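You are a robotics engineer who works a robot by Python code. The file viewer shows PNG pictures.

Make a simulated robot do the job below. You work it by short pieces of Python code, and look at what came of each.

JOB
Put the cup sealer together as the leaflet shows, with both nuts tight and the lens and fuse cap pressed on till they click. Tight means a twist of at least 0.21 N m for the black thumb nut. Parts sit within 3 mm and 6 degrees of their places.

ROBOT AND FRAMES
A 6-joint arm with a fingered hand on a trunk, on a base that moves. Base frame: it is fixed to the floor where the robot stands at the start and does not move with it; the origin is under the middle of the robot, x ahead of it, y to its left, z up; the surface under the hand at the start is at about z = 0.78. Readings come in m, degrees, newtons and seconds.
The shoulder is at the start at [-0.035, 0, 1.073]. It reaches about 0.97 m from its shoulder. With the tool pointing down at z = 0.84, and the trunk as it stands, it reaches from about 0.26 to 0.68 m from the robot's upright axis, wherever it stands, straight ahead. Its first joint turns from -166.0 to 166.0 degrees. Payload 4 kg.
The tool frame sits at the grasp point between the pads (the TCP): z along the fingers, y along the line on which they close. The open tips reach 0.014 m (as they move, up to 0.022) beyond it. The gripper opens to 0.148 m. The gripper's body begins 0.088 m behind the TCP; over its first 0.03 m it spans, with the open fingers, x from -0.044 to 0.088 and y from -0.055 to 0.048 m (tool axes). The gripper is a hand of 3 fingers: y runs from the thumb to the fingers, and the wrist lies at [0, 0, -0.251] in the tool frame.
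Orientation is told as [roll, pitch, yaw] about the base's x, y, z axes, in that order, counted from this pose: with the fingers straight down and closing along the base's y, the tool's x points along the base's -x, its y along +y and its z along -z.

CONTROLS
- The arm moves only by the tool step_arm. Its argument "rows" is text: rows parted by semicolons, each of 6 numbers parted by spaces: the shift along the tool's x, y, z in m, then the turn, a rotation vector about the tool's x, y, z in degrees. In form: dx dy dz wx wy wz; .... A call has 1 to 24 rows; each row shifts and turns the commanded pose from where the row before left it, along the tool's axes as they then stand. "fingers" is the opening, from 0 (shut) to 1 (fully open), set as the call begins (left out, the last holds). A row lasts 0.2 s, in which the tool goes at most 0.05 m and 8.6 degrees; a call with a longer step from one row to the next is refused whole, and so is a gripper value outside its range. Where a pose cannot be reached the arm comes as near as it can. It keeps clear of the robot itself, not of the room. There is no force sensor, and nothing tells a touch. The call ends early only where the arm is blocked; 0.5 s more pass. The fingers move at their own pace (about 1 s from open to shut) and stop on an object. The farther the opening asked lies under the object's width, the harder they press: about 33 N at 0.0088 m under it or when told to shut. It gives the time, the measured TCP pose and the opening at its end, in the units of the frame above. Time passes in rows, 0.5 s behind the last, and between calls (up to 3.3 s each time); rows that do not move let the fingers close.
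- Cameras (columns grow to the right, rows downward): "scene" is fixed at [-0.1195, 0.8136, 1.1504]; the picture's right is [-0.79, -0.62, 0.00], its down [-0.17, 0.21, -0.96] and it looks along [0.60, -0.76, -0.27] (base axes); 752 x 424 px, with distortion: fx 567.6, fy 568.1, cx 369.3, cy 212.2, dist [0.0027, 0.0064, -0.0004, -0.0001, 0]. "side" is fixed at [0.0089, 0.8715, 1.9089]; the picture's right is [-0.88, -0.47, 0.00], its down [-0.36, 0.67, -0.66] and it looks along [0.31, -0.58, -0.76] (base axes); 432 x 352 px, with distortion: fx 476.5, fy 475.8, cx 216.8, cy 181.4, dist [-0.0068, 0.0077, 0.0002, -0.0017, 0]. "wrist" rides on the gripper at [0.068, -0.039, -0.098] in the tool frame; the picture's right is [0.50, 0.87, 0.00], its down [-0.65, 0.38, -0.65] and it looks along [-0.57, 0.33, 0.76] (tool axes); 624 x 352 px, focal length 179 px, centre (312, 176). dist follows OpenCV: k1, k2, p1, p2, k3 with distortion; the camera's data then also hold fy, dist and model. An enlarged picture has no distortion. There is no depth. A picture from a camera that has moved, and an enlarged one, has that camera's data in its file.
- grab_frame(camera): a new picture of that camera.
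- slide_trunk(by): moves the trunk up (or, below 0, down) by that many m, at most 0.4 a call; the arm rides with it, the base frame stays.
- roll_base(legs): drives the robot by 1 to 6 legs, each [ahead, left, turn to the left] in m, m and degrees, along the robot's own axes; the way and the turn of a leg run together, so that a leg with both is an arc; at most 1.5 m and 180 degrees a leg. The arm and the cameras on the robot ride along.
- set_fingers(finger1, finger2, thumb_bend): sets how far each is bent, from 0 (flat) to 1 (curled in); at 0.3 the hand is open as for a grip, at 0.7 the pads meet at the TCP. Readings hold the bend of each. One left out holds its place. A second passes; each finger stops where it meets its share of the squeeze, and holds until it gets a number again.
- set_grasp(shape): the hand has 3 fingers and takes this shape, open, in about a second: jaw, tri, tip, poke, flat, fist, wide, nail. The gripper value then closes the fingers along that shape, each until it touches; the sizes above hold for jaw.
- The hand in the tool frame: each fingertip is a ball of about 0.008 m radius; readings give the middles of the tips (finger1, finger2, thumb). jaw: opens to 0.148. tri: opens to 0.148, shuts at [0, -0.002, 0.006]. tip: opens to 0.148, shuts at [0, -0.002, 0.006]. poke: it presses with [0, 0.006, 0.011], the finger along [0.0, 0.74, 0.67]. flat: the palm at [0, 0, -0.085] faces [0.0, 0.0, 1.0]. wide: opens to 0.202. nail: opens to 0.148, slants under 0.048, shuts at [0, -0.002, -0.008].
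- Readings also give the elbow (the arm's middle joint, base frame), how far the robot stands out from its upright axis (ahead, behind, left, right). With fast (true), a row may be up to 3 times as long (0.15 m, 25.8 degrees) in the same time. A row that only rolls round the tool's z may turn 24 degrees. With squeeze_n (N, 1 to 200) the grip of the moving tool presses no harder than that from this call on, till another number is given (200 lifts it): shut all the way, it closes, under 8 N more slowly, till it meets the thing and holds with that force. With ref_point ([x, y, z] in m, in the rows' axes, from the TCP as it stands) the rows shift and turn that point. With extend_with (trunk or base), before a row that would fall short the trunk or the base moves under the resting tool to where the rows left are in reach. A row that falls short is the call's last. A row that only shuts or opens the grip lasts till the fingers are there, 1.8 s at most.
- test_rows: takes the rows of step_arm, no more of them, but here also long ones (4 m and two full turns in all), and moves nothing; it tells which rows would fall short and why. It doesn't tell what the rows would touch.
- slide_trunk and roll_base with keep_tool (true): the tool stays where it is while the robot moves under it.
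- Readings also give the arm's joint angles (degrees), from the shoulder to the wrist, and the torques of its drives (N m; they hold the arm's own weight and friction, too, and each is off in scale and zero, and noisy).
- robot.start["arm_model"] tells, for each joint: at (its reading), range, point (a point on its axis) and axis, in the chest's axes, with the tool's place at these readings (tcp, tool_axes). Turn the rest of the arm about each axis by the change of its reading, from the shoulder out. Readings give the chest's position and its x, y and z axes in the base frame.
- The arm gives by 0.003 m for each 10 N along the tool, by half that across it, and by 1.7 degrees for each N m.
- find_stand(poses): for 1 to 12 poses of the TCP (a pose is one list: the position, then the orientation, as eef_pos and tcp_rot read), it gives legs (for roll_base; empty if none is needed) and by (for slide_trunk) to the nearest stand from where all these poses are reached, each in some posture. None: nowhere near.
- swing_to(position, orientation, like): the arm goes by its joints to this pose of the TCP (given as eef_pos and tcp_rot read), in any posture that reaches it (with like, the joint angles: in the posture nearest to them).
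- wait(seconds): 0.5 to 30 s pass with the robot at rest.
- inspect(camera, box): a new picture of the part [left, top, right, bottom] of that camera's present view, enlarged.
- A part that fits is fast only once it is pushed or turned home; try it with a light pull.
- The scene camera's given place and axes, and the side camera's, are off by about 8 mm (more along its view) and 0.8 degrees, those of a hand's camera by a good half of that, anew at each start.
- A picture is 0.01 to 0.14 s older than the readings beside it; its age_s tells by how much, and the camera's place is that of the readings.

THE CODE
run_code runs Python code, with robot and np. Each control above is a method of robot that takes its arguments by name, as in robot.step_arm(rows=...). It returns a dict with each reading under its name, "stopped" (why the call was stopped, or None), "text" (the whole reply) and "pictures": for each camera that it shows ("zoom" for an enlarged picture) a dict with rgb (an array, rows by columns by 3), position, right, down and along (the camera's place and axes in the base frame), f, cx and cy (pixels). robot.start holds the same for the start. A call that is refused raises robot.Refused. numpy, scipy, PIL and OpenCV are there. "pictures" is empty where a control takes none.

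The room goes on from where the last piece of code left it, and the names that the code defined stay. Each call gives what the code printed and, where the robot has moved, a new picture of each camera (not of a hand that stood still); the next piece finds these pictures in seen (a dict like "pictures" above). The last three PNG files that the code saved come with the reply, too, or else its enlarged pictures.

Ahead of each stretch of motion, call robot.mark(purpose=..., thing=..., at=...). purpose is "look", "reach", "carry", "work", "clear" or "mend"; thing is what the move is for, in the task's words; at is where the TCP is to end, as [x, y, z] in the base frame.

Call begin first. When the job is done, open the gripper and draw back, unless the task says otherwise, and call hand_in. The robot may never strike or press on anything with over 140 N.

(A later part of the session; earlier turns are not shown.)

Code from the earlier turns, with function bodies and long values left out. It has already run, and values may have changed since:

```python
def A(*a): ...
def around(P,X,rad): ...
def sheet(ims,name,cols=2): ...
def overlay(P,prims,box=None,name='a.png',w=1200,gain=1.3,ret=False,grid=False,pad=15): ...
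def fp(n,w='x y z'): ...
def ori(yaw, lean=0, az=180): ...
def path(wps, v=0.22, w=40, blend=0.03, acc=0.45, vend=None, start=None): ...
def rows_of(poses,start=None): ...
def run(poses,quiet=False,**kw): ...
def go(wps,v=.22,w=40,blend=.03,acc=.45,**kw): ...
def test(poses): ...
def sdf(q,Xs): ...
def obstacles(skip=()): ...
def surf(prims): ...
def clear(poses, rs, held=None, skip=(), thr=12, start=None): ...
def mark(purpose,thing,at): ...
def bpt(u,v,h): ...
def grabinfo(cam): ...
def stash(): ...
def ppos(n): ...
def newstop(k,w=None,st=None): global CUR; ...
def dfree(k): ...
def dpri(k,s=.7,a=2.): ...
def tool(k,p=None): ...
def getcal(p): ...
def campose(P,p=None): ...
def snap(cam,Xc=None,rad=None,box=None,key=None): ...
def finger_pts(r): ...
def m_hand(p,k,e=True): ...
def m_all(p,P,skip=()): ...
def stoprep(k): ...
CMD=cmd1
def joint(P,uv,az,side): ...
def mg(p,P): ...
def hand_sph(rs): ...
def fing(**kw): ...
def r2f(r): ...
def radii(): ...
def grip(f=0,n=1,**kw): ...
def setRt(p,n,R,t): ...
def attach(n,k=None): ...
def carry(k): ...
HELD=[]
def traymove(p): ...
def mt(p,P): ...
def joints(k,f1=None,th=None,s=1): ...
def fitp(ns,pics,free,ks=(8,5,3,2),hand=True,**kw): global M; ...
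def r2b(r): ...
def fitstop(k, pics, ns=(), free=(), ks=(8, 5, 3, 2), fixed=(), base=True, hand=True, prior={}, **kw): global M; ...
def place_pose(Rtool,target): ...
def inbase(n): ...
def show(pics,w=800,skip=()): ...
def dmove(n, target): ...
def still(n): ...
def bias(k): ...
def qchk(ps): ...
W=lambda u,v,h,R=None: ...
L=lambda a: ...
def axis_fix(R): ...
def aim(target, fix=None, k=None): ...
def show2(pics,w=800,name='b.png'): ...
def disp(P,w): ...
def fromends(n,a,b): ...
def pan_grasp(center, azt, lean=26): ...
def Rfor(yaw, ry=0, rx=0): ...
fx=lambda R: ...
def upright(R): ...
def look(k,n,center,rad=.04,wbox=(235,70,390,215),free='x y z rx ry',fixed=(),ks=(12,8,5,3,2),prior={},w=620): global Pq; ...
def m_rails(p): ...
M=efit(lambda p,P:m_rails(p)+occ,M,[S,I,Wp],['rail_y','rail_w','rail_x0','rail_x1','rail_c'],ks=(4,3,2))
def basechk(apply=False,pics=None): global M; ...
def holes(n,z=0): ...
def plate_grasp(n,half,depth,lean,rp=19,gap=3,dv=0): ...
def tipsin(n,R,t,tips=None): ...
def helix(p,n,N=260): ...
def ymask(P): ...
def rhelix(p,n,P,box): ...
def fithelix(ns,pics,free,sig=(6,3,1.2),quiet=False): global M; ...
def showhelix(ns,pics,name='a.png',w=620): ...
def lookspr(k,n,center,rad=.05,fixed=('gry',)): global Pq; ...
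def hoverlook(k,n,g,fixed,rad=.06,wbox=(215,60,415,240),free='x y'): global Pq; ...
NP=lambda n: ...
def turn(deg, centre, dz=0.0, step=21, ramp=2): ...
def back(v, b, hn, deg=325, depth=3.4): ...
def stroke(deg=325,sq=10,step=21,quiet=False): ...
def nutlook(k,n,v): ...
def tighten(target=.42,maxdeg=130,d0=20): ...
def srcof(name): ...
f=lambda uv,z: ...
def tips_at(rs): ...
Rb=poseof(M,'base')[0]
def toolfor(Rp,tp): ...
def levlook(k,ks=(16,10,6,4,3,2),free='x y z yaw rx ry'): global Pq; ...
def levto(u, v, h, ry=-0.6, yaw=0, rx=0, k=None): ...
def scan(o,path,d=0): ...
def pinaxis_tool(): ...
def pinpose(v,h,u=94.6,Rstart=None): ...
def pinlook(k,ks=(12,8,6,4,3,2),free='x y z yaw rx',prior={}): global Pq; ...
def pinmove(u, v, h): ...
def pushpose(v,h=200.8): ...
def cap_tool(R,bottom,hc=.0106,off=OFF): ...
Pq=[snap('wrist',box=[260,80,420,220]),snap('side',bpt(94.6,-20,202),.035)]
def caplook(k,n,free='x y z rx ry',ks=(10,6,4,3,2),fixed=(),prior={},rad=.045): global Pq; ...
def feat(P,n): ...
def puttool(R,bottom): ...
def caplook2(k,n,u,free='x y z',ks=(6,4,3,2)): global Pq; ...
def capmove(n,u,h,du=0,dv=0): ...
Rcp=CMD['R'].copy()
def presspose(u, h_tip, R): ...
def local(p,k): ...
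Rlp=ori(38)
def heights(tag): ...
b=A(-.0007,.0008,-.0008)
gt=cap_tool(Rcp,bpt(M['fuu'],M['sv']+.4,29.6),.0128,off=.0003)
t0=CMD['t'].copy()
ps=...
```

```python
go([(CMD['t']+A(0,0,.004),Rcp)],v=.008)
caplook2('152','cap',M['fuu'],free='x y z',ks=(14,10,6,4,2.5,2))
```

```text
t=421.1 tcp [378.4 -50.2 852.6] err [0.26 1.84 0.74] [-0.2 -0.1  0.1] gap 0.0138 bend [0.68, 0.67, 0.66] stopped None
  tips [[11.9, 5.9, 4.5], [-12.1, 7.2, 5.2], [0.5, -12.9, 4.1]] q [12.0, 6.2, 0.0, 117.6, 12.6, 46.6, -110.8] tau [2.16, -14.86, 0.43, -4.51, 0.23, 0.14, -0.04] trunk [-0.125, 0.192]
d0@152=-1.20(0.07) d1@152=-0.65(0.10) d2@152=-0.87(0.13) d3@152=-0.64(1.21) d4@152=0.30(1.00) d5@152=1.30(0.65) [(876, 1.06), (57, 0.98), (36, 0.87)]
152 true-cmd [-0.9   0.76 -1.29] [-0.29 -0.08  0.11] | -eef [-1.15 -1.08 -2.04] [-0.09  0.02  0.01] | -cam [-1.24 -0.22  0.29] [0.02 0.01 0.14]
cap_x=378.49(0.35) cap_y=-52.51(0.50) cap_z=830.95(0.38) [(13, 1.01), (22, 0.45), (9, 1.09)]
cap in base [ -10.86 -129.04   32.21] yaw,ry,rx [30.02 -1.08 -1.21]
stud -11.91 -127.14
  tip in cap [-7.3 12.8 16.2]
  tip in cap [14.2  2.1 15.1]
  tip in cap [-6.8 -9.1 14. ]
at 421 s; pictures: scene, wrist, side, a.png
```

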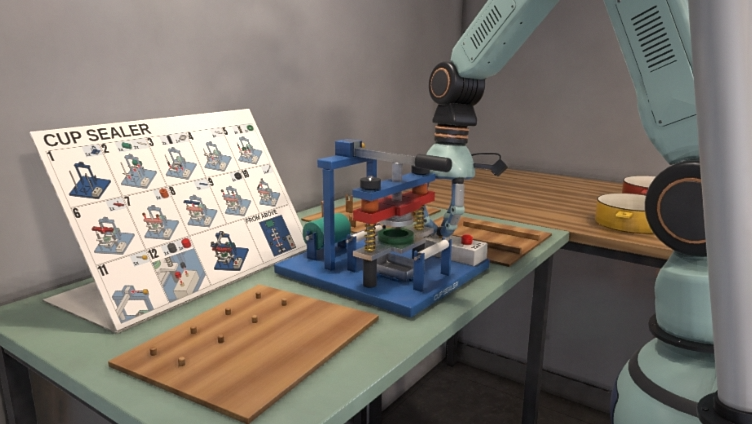

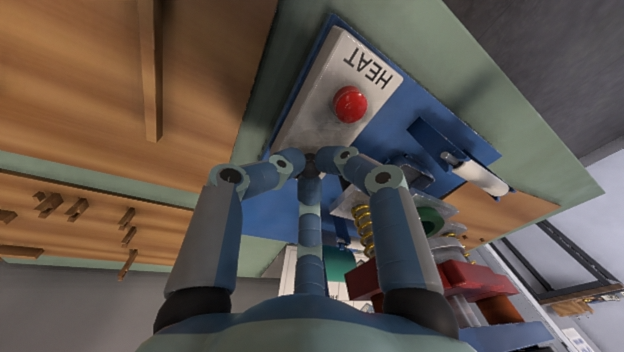

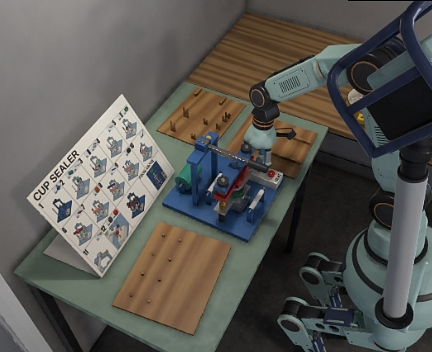

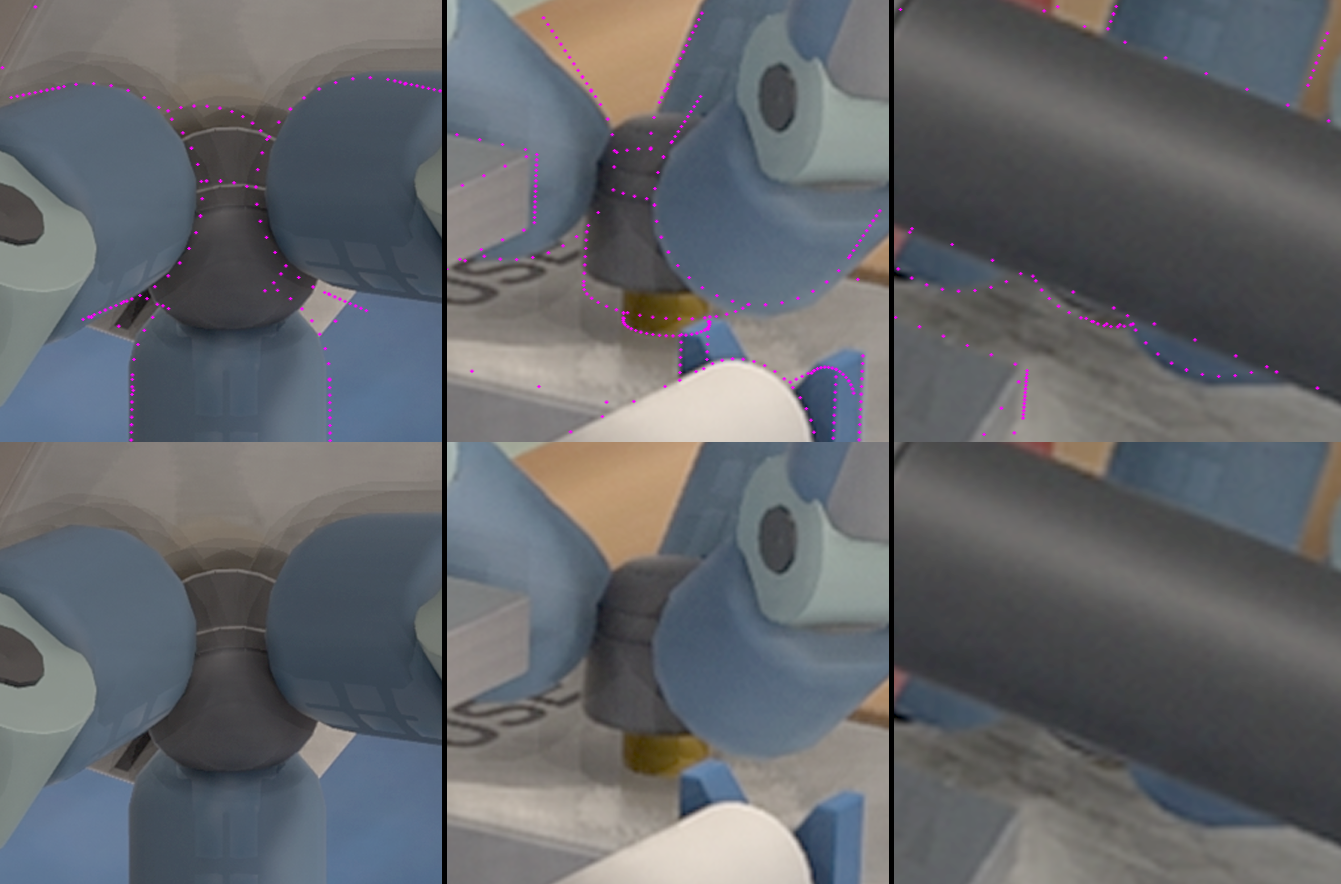

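```python
setRt(M,'cap',Rb,bpt(M['fuu'],M['sv']+.3,35.3))
fitp(['cap'],Pq,fp('cap','x y z'),ks=(6,4,2.5,2));inbase('cap');attach('cap','152')
mark('mend','fuse cap',CMD['t']+A(0,0,.015))
go([(CMD['t']+A(0,0,.015),Rcp)],v=.025)
caplook2('153','cap',M['fuu'],free='x y z',ks=(6,4,2.5,2));fitp(['cap'],Pq,fp('cap','x y z rx ry'),ks=(2.5,2));inbase('cap')
sheet([overlay(P,m_all(M,P),[int(x) for x in around(P,bpt(M['fuu'],M['sv'],50),.022)],w=560,ret=True,gain=2.2) for P in Pq[:2]],'b.png',2)
```

```text
cap_x=377.11(0.25) cap_y=-50.04(0.27) cap_z=834.13(0.21) [(20, 0.97), (25, 0.21), (9, 0.61)]
cap in base [ -12.24 -126.56   35.39] yaw,ry,rx [0. 0. 0.]
t=422.4 tcp [376.9 -50.6 867.1] err [-1.24  1.44  0.24] [-0.1 -0.2 -0.1] gap 0.0135 bend [0.68, 0.67, 0.66] stopped None
  tips [[11.9, 5.9, 4.5], [-12.1, 7.2, 5.2], [0.5, -12.9, 4.1]] q [12.1, 4.8, 0.0, 116.7, 12.2, 49.0, -110.3] tau [1.83, -14.83, 0.18, -4.63, 0.13, 0.12, -0.01] trunk [-0.125, 0.192]
d0@153=0.29(0.07) d1@153=-0.82(0.09) d2@153=-0.84(0.12) d3@153=-1.60(1.01) d4@153=0.91(0.93) d5@153=1.64(0.50) [(1106, 1.06), (57, 1.19), (31, 0.88)]
153 true-cmd [-0.9   0.06 -1.31] [-0.23 -0.04  0.04] | -eef [ 0.35 -1.38 -1.56] [-0.13  0.16  0.14] | -cam [ 0.24 -0.26 -0.12] [-0.05 -0.06  0.05]
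cap_x=377.78(0.24) cap_y=-50.86(0.24) cap_z=848.73(0.19) [(18, 0.26), (24, 0.26), (5, 0.99)]
in hand [-0.52 -0.87 16.83]
cap in base [ -11.57 -127.38   50.  ] yaw,ry,rx [-0.07  0.04  0.06]
stud -11.91 -127.14
  tip in cap [-12.4   5.3  13. ]
  tip in cap [11.5  6.7 12.5]
  tip in cap [ -1.  -13.4  11.2]
cap_x=377.85(0.32) cap_y=-50.92(0.44) cap_z=848.79(0.24) cap_rx=-0.26(2.25) cap_ry=-0.55(2.09) [(18, 0.52), (25, 0.23), (5, 1.11)]
cap in base [ -11.5  -127.45   50.05] yaw,ry,rx [-0.07 -0.55 -0.26]
at 422 s; pictures: scene, wrist, side, a.png, b.png
```

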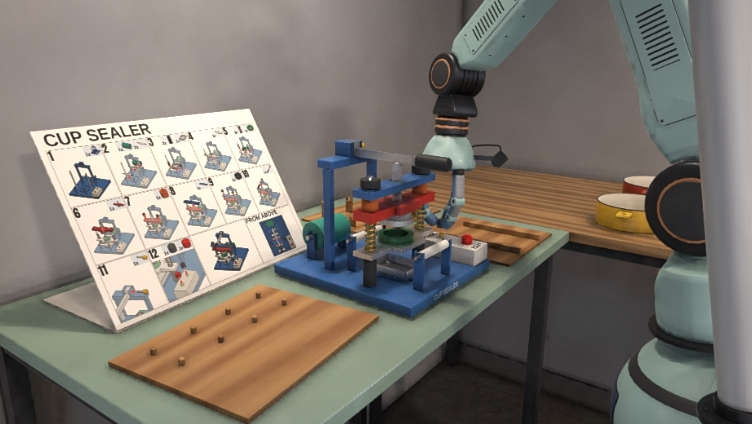

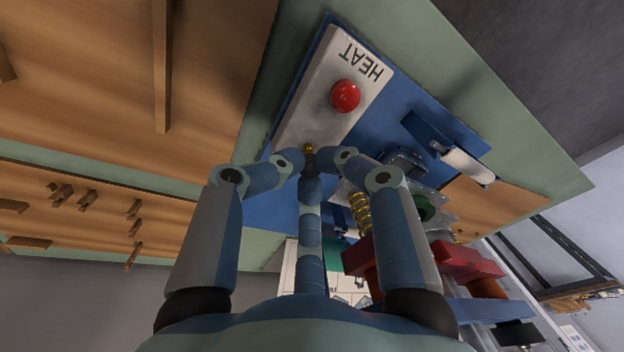

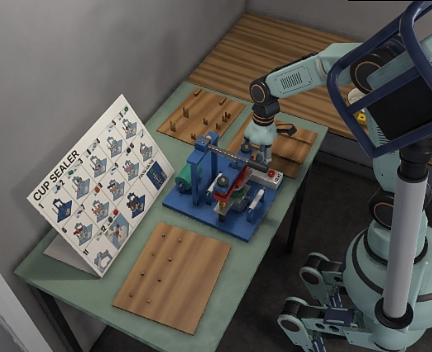

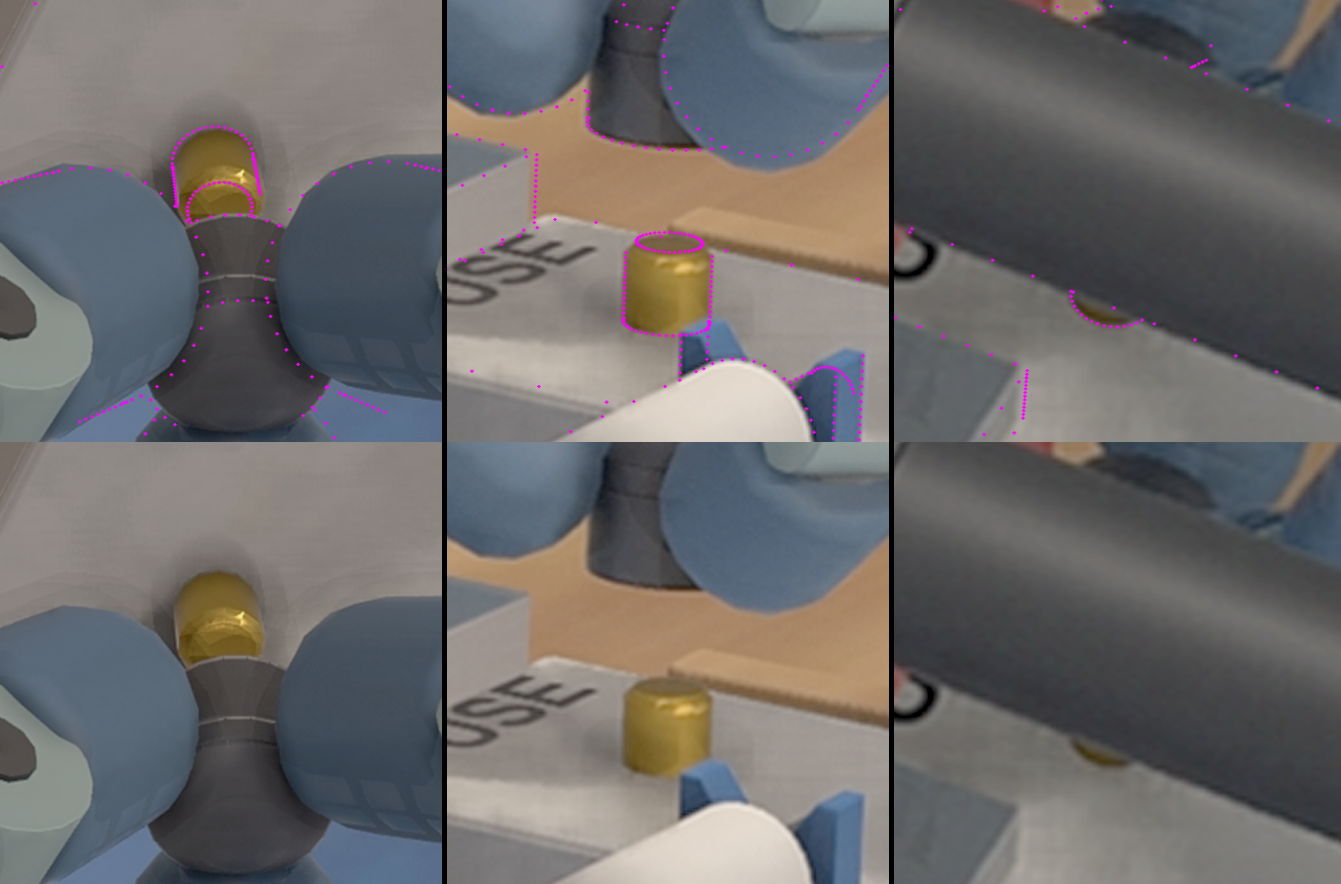

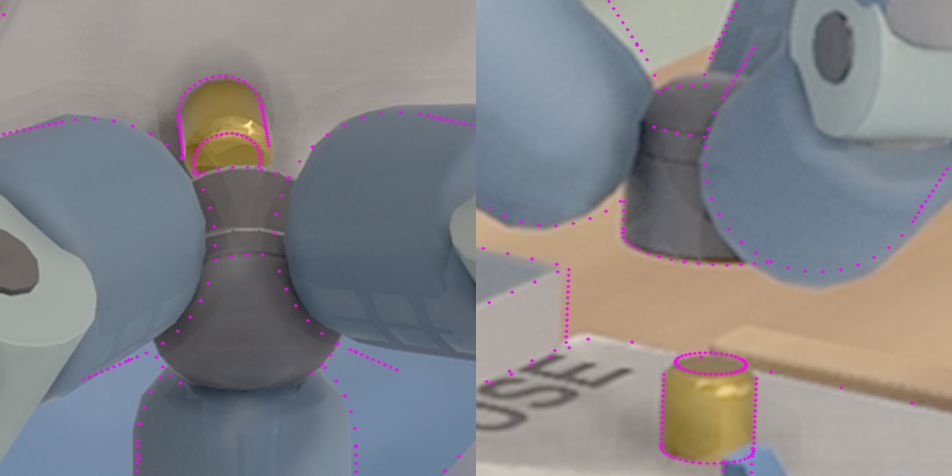

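```python
go([(capmove('cap',M['fuu'],38.8,dv=.3),Rcp)],v=.025)
caplook2('154','cap',M['fuu'],free='x y z',ks=(6,4,2.5,2))
```

```text
t=423.4 tcp [377.  -50.  854.3] err [-0.73  1.43 -1.3 ] [-0.1 -0.2 -0. ] gap 0.0135 bend [0.68, 0.67, 0.66] stopped None
  tips [[11.9, 5.9, 4.5], [-12.1, 7.2, 5.2], [0.5, -12.9, 4.1]] q [12.0, 5.9, 0.0, 117.4, 12.5, 47.2, -110.6] tau [1.97, -15.51, 0.28, -3.98, 0.23, 0.1, 0.04] trunk [-0.125, 0.192]
d0@154=0.27(0.06) d1@154=-0.44(0.09) d2@154=-0.12(0.13) d3@154=-0.32(1.12) d4@154=0.25(0.99) d5@154=0.44(0.54) [(905, 0.99), (51, 1.13), (34, 1.13)]
154 true-cmd [-0.7   0.56 -1.68] [-0.15 -0.12  0.04] | -eef [ 0.03 -0.87 -0.38] [-0.05  0.08  0.04] | -cam [ 0.51 -0.02  0.13] [ 0.02 -0.05  0.01]
cap_x=377.42(0.24) cap_y=-49.89(0.26) cap_z=837.41(0.19) [(17, 0.39), (26, 0.25), (0, 0)]
in hand [-0.36 -0.99 16.51]
cap in base [ -11.93 -126.42   38.67] yaw,ry,rx [-0.07 -0.05  0.14]
stud -11.91 -127.14
  tip in cap [-12.3   5.4  12.7]
  tip in cap [11.7  6.8 12.2]
  tip in cap [ -0.8 -13.3  10.9]
at 423 s; pictures: scene, wrist, side, a.png
```

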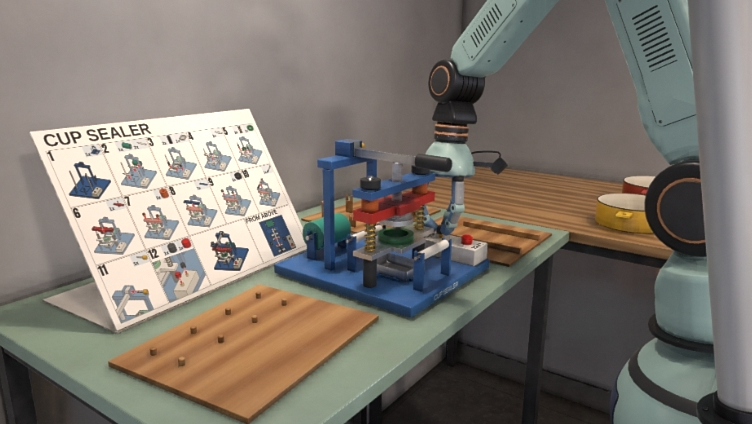

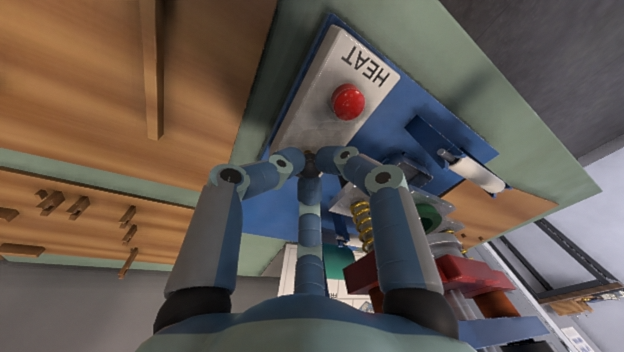

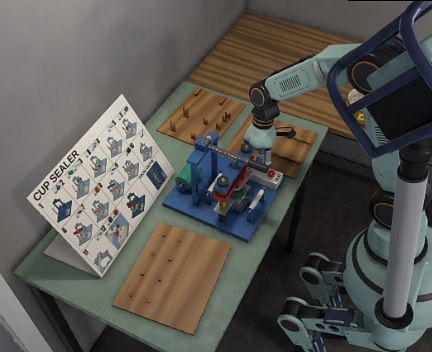

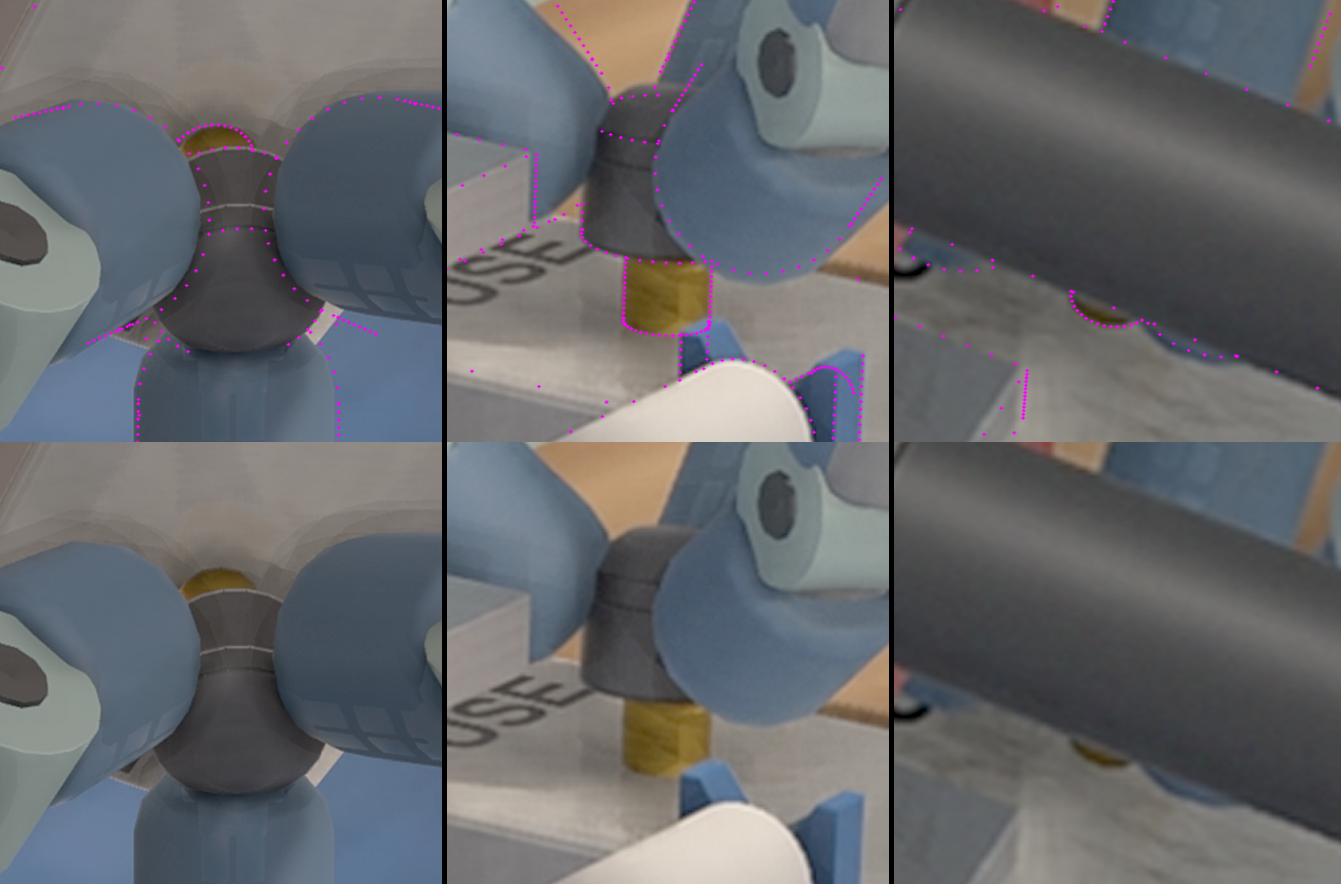

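```python
go([(capmove('cap',M['fuu'],32.4,dv=.45),Rcp)],v=.01)
caplook2('155','cap',M['fuu'],free='x y z',ks=(8,6,4,2.5,2))
```

```text
t=424.7 tcp [376.3 -49.6 849.4] err [-1.46  2.1   0.07] [-0.1 -0.1 -0.1] gap 0.0138 bend [0.68, 0.67, 0.66] stopped None
  tips [[11.0, 7.3, 4.9], [-12.7, 6.1, 4.9], [-0.2, -11.8, 4.5]] q [11.9, 6.3, 0.0, 117.8, 12.6, 46.3, -110.7] tau [0.89, -14.55, 0.35, -3.66, 0.57, 0.44, -0.04] trunk [-0.125, 0.192]
d0@155=-0.05(0.06) d1@155=-0.67(0.11) d2@155=-0.28(0.12) d3@155=-0.46(1.05) d4@155=0.27(1.04) d5@155=0.33(0.57) [(800, 1.13), (49, 0.99), (43, 0.4)]
155 true-cmd [-1.23  0.59 -0.53] [-0.19 -0.08 -0.02] | -eef [ 0.23 -1.51 -0.6 ] [-0.09  0.02  0.08] | -cam [-0.33  0.17  0.05] [ 0.04  0.01 -0.04]
cap_x=377.16(0.26) cap_y=-50.28(0.27) cap_z=832.23(0.21) [(18, 0.87), (23, 0.27), (9, 0.19)]
in hand [-0.61 -1.14 16.55]
cap in base [ -12.18 -126.8    33.49] yaw,ry,rx [-0.13 -0.    0.1 ]
stud -11.91 -127.14
  tip in cap [-11.6   7.   12.5]
  tip in cap [12.1  5.9 12.4]
  tip in cap [ -0.4 -12.   10.7]
at 425 s; pictures: scene, wrist, side, a.png
```

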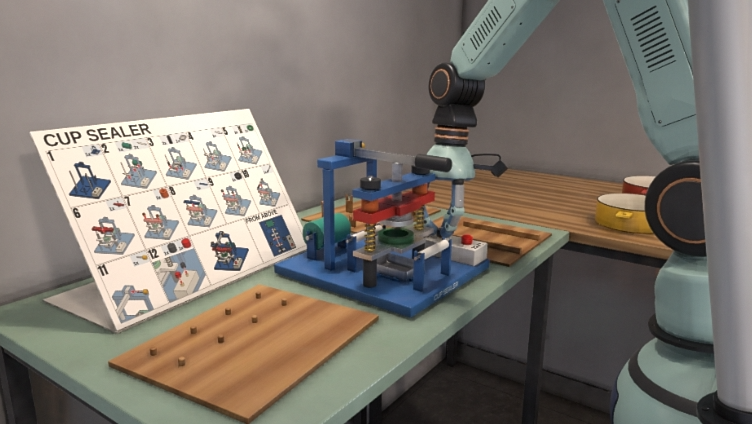

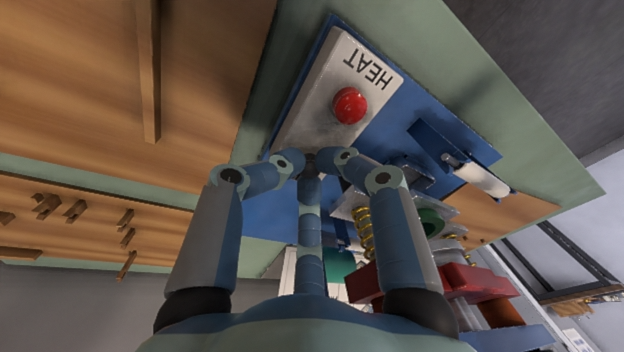

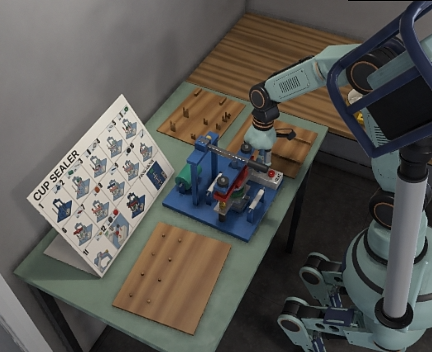

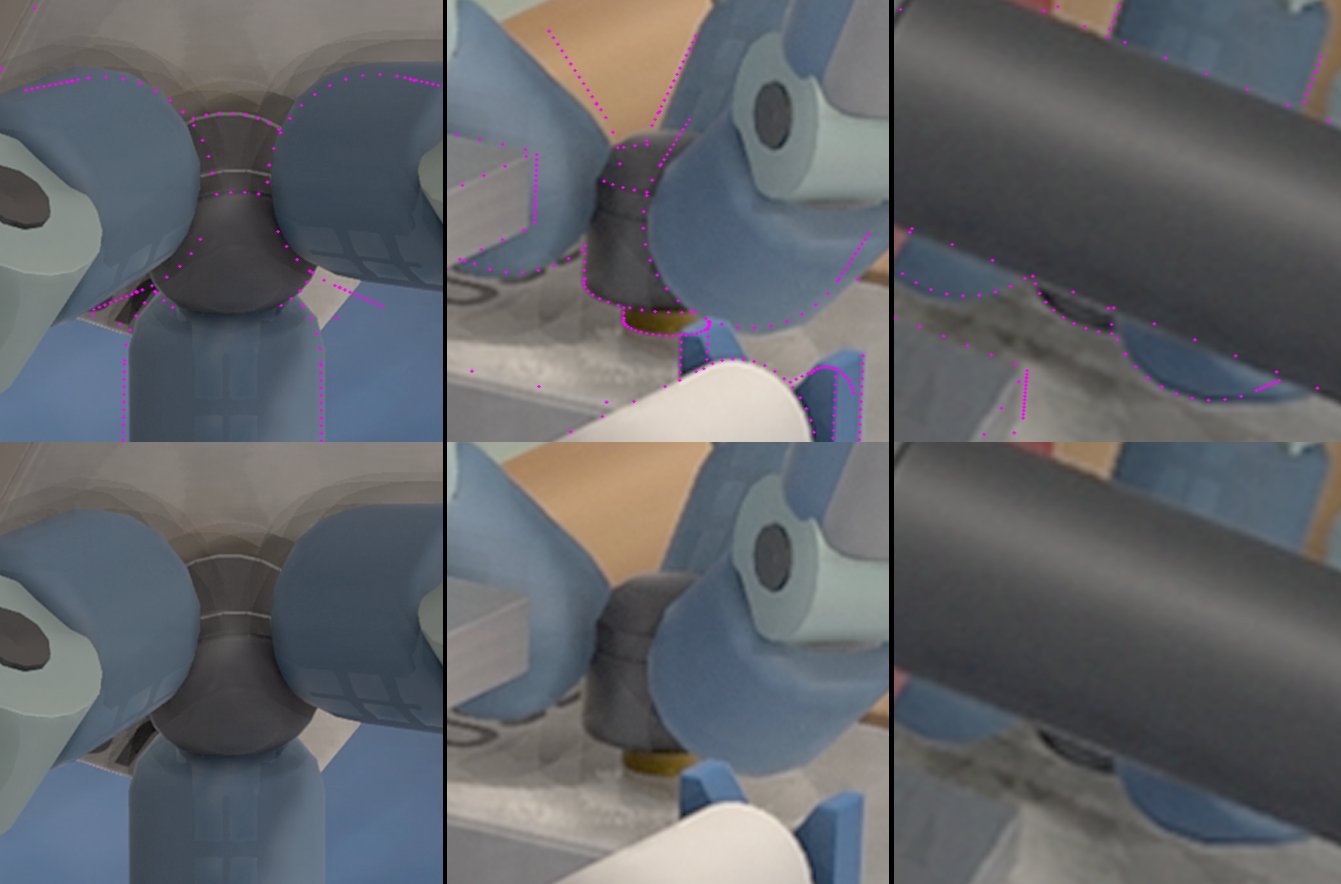

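```python
HELD.clear();b=A(-.0008,.0007,-.001)
grip(r2f(20),squeeze_n=15)
up=presspose(M['fuu'],58,Rcp)-b+A(0,.001,0)
go([(CMD['t']+A(0,0,.006),Rcp),(up,Rcp)],v=.04,blend=.002)
setRt(M,'cap',Rb,bpt(M['fuu'],M['sv']+.4,31.1))
caplook2('156','cap',M['fuu'],free='x y z rx ry',ks=(8,6,4,2.5,2))
```

```text
t=426.0 tcp [376.1 -49.3 849.4] err [-1.66  2.4   0.07] [-0.1 -0.1 -0. ] gap 0.0223 bend [0.64, 0.64, 0.64] stopped None
  tips [[16.1, 10.5, 6.2], [-17.3, 9.0, 6.3], [-0.1, -19.6, 6.3]] q [11.9, 6.3, 0.0, 117.8, 12.7, 46.3, -110.8] tau [2.06, -14.82, 0.36, -4.58, 0.22, 0.08, -0.05] trunk [-0.125, 0.192]
t=426.9 tcp [377.8 -53.  864.1] err [-0.46  1.26  0.41] [-0.1 -0.1 -0.1] gap 0.0239 bend [0.64, 0.64, 0.63] stopped None
  tips [[17.0, 10.5, 5.9], [-16.9, 10.2, 5.5], [0.3, -20.9, 5.1]] q [12.4, 5.1, 0.0, 116.9, 12.4, 48.5, -110.7] tau [1.88, -14.13, 0.27, -4.69, 0.14, 0.09, -0.03] trunk [-0.125, 0.192]
d0@156=-0.58(0.06) d1@156=-0.71(0.08) d2@156=-0.40(0.12) d3@156=-0.93(0.96) d4@156=1.33(0.94) d5@156=2.02(0.48) [(1096, 0.91), (58, 1.13), (43, 0.85)]
156 true-cmd [-1.53  0.57 -0.83] [-0.23 -0.02  0.05] | -eef [-1.08 -0.69 -1.23] [-0.13  0.08  0.15] | -cam [-0.08 -0.73  0.44] [0.02 0.07 0.08]
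cap_x=377.61(0.17) cap_y=-50.21(0.18) cap_z=829.84(0.15) cap_rx=-0.61(1.00) cap_ry=-1.12(1.03) [(84, 0.58), (76, 0.43), (17, 0.16)]
cap in base [ -11.74 -126.74   31.1 ] yaw,ry,rx [ 0.   -1.12 -0.61]
stud -11.91 -127.14
  tip in cap [-17.3   7.3  28.8]
  tip in cap [16.6  7.  28.5]
  tip in cap [ -0.7 -23.9  25.3]
at 427 s; pictures: scene, wrist, side, a.png
```

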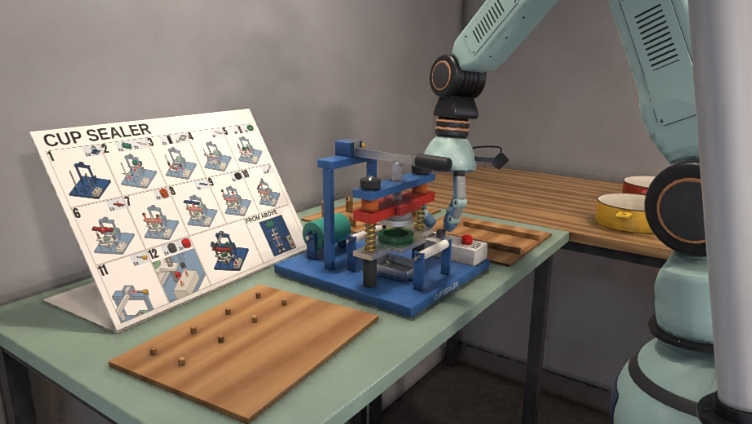

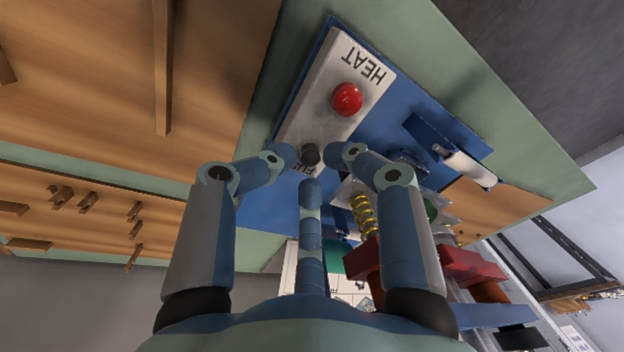

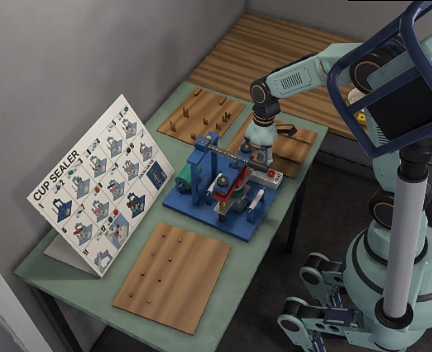

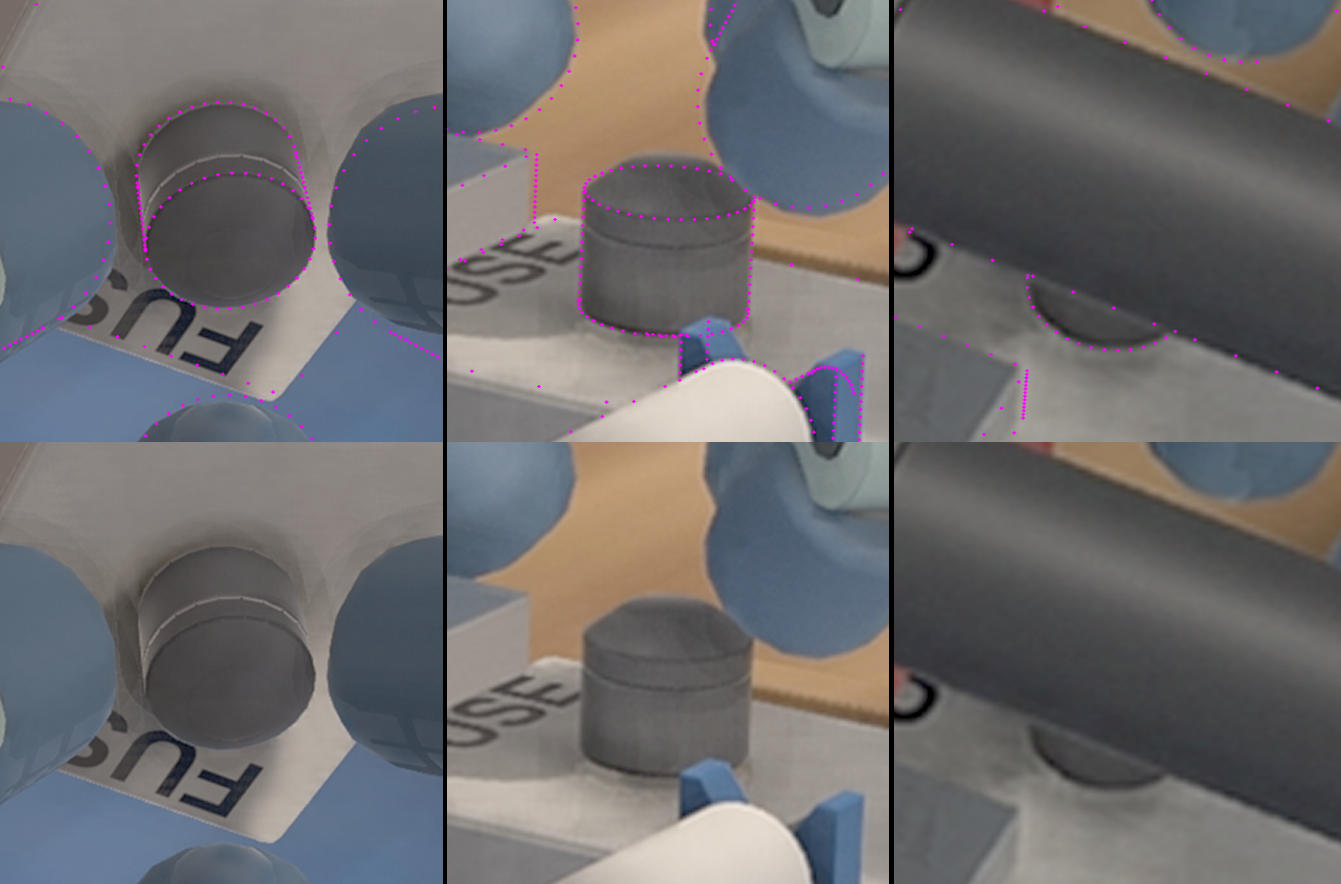

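```python
b=A(-.0012,.0006,-.0009)
up=presspose(M['fuu'],57.5,Rcp)-b+A(0,.0012,0);dn=up+A(0,.0005,-.0145)
mark('work','fuse cap',dn)
run([(up,Rcp)]*2+path([(dn,Rcp)],v=.014,start=(up,Rcp)),fingers=0,squeeze_n=15)
caplook2('157','cap',M['fuu'],free='x y z',ks=(10,6,4,2.5,2))
```

```text
t=429.3 tcp [377.1 -52.4 858. ] err [-1.56  1.    9.41] [ 0.  -0.1 -0. ] gap 0.0 bend [0.7, 0.7, 0.7] stopped None
  tips [[6.2, 4.0, 5.6], [-6.7, 3.8, 6.0], [-0.3, -6.6, 6.1]] q [12.4, 5.9, 0.0, 116.7, 12.7, 48.0, -111.0] tau [3.04, -2.79, 0.29, 0.71, -0.41, -1.88, -0.1] trunk [-0.125, 0.192]
d0@157=0.03(0.07) d1@157=0.25(0.10) d2@157=-0.02(0.13) d3@157=0.84(1.16) d4@157=-0.22(0.99) d5@157=1.03(0.57) [(964, 0.94), (46, 1.52), (14, 0.31)]
157 true-cmd [-1.58  0.79  9.57] [ 0.03 -0.04  0.05] | -eef [-0.03 -0.21  0.16] [0.03 0.06 0.05] | -cam [ 0.09  0.71 -0.2 ] [ 0.07 -0.08  0.07]
cap_x=377.36(0.19) cap_y=-50.30(0.27) cap_z=828.69(0.19) [(19, 0.64), (60, 0.38), (20, 0.48)]
cap in base [ -11.98 -126.83   29.95] yaw,ry,rx [ 0.   -1.12 -0.61]
stud -11.91 -127.14
  tip in cap [-6.   2.1 24.5]
  tip in cap [ 6.9  2.  23.9]
  tip in cap [ 0.5 -8.3 22.5]
at 429 s; pictures: scene, wrist, side, a.png
```

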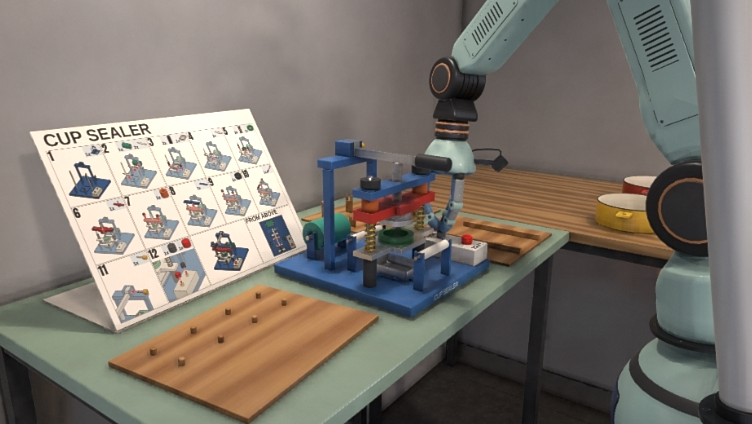

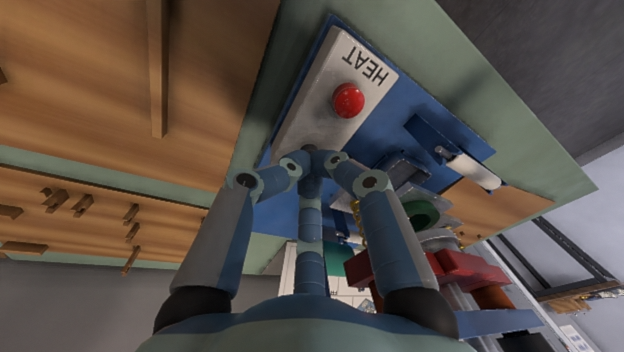

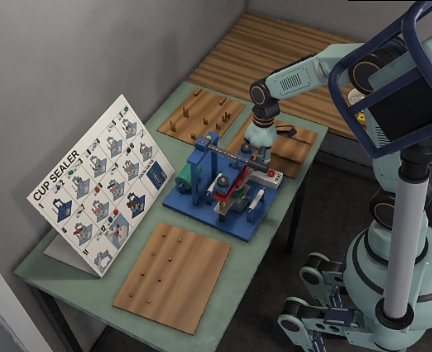

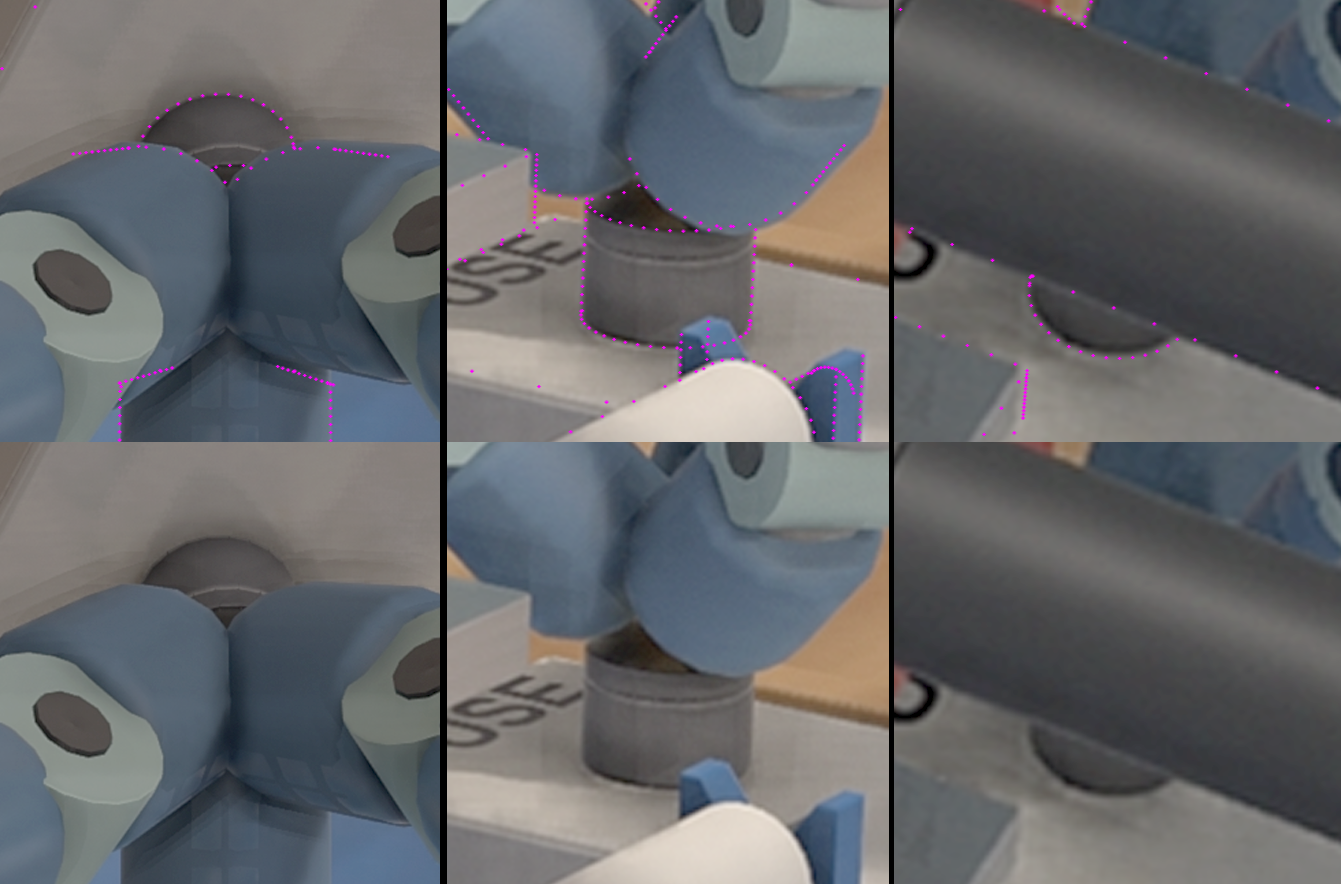

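```python
go([(up,Rcp)],v=.03,quiet=True)
b=A(-.001,.0007,-.0008)
gt=cap_tool(Rcp,bpt(M['fuu'],M['sv']+.4,29.6),.0120,off=.0005)
run([(CMD['t'].copy(),Rcp)]+path([(gt-b,Rcp)],v=.04),fingers=r2f(19.5))
grip(0,squeeze_n=22)
go([(CMD['t']+A(0,0,.004),Rcp)],v=.008)
caplook2('158','cap',M['fuu'],free='x y z',ks=(6,4,2.5,2))
```

```text
t=432.3 tcp [378.5 -51.  847.2] err [0.05 1.14 0.17] [-0.2 -0.1 -0. ] gap 0.0236 bend [0.64, 0.64, 0.64] stopped None
  tips [[16.3, 10.1, 6.7], [-17.5, 10.1, 5.8], [-0.8, -19.3, 5.9]] q [11.9, 6.7, 0.0, 117.8, 12.7, 46.0, -110.9] tau [1.81, -14.47, 0.06, -3.77, 0.2, 0.05, 0.0] trunk [-0.125, 0.192]
t=433.2 tcp [377.7 -49.8 846. ] err [-0.75  2.34 -1.03] [-0.2 -0.  -0. ] gap 0.0143 bend [0.67, 0.67, 0.66] stopped None
  tips [[12.1, 6.3, 4.9], [-12.1, 6.5, 5.0], [0.1, -13.8, 4.9]] q [11.9, 6.7, 0.0, 117.9, 12.8, 45.9, -110.9] tau [2.2, -14.83, 0.03, -4.61, 0.25, -0.06, -0.03] trunk [-0.125, 0.192]
t=434.0 tcp [377.1 -49.8 849.5] err [-1.35  2.34 -1.53] [-0.2 -0.1 -0. ] gap 0.0152 bend [0.68, 0.68, 0.66] stopped None
  tips [[12.1, 6.3, 4.9], [-12.0, 5.9, 5.4], [-0.9, -13.2, 4.6]] q [12.0, 6.4, 0.0, 117.6, 12.7, 46.4, -110.8] tau [2.18, -15.07, 0.29, -4.53, 0.15, 0.13, 0.01] trunk [-0.125, 0.192]
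d0@158=-0.02(0.06) d1@158=-1.29(0.09) d2@158=-1.05(0.11) d3@158=0.33(1.01) d4@158=0.21(1.04) d5@158=-0.76(0.56) [(832, 1.13), (62, 0.69), (44, 0.75)]
158 true-cmd [-1.2   0.93 -2.  ] [-0.22 -0.11 -0.03] | -eef [ 0.14 -1.41 -0.47] [-0.02 -0.01 -0.03] | -cam [-0.19 -1.17 -1.63] [ 0.06  0.03 -0.06]
cap_x=376.59(0.46) cap_y=-49.74(0.45) cap_z=830.33(0.28) [(10, 1.09), (25, 0.73), (10, 0.49)]
cap in base [ -12.76 -126.27   31.6 ] yaw,ry,rx [ 0.   -1.12 -0.61]
stud -11.91 -127.14
  tip in cap [-11.1   5.2  14.8]
  tip in cap [12.9  4.9 13.9]
  tip in cap [  1.8 -14.2  12.4]
at 434 s; pictures: scene, wrist, side, a.png
```

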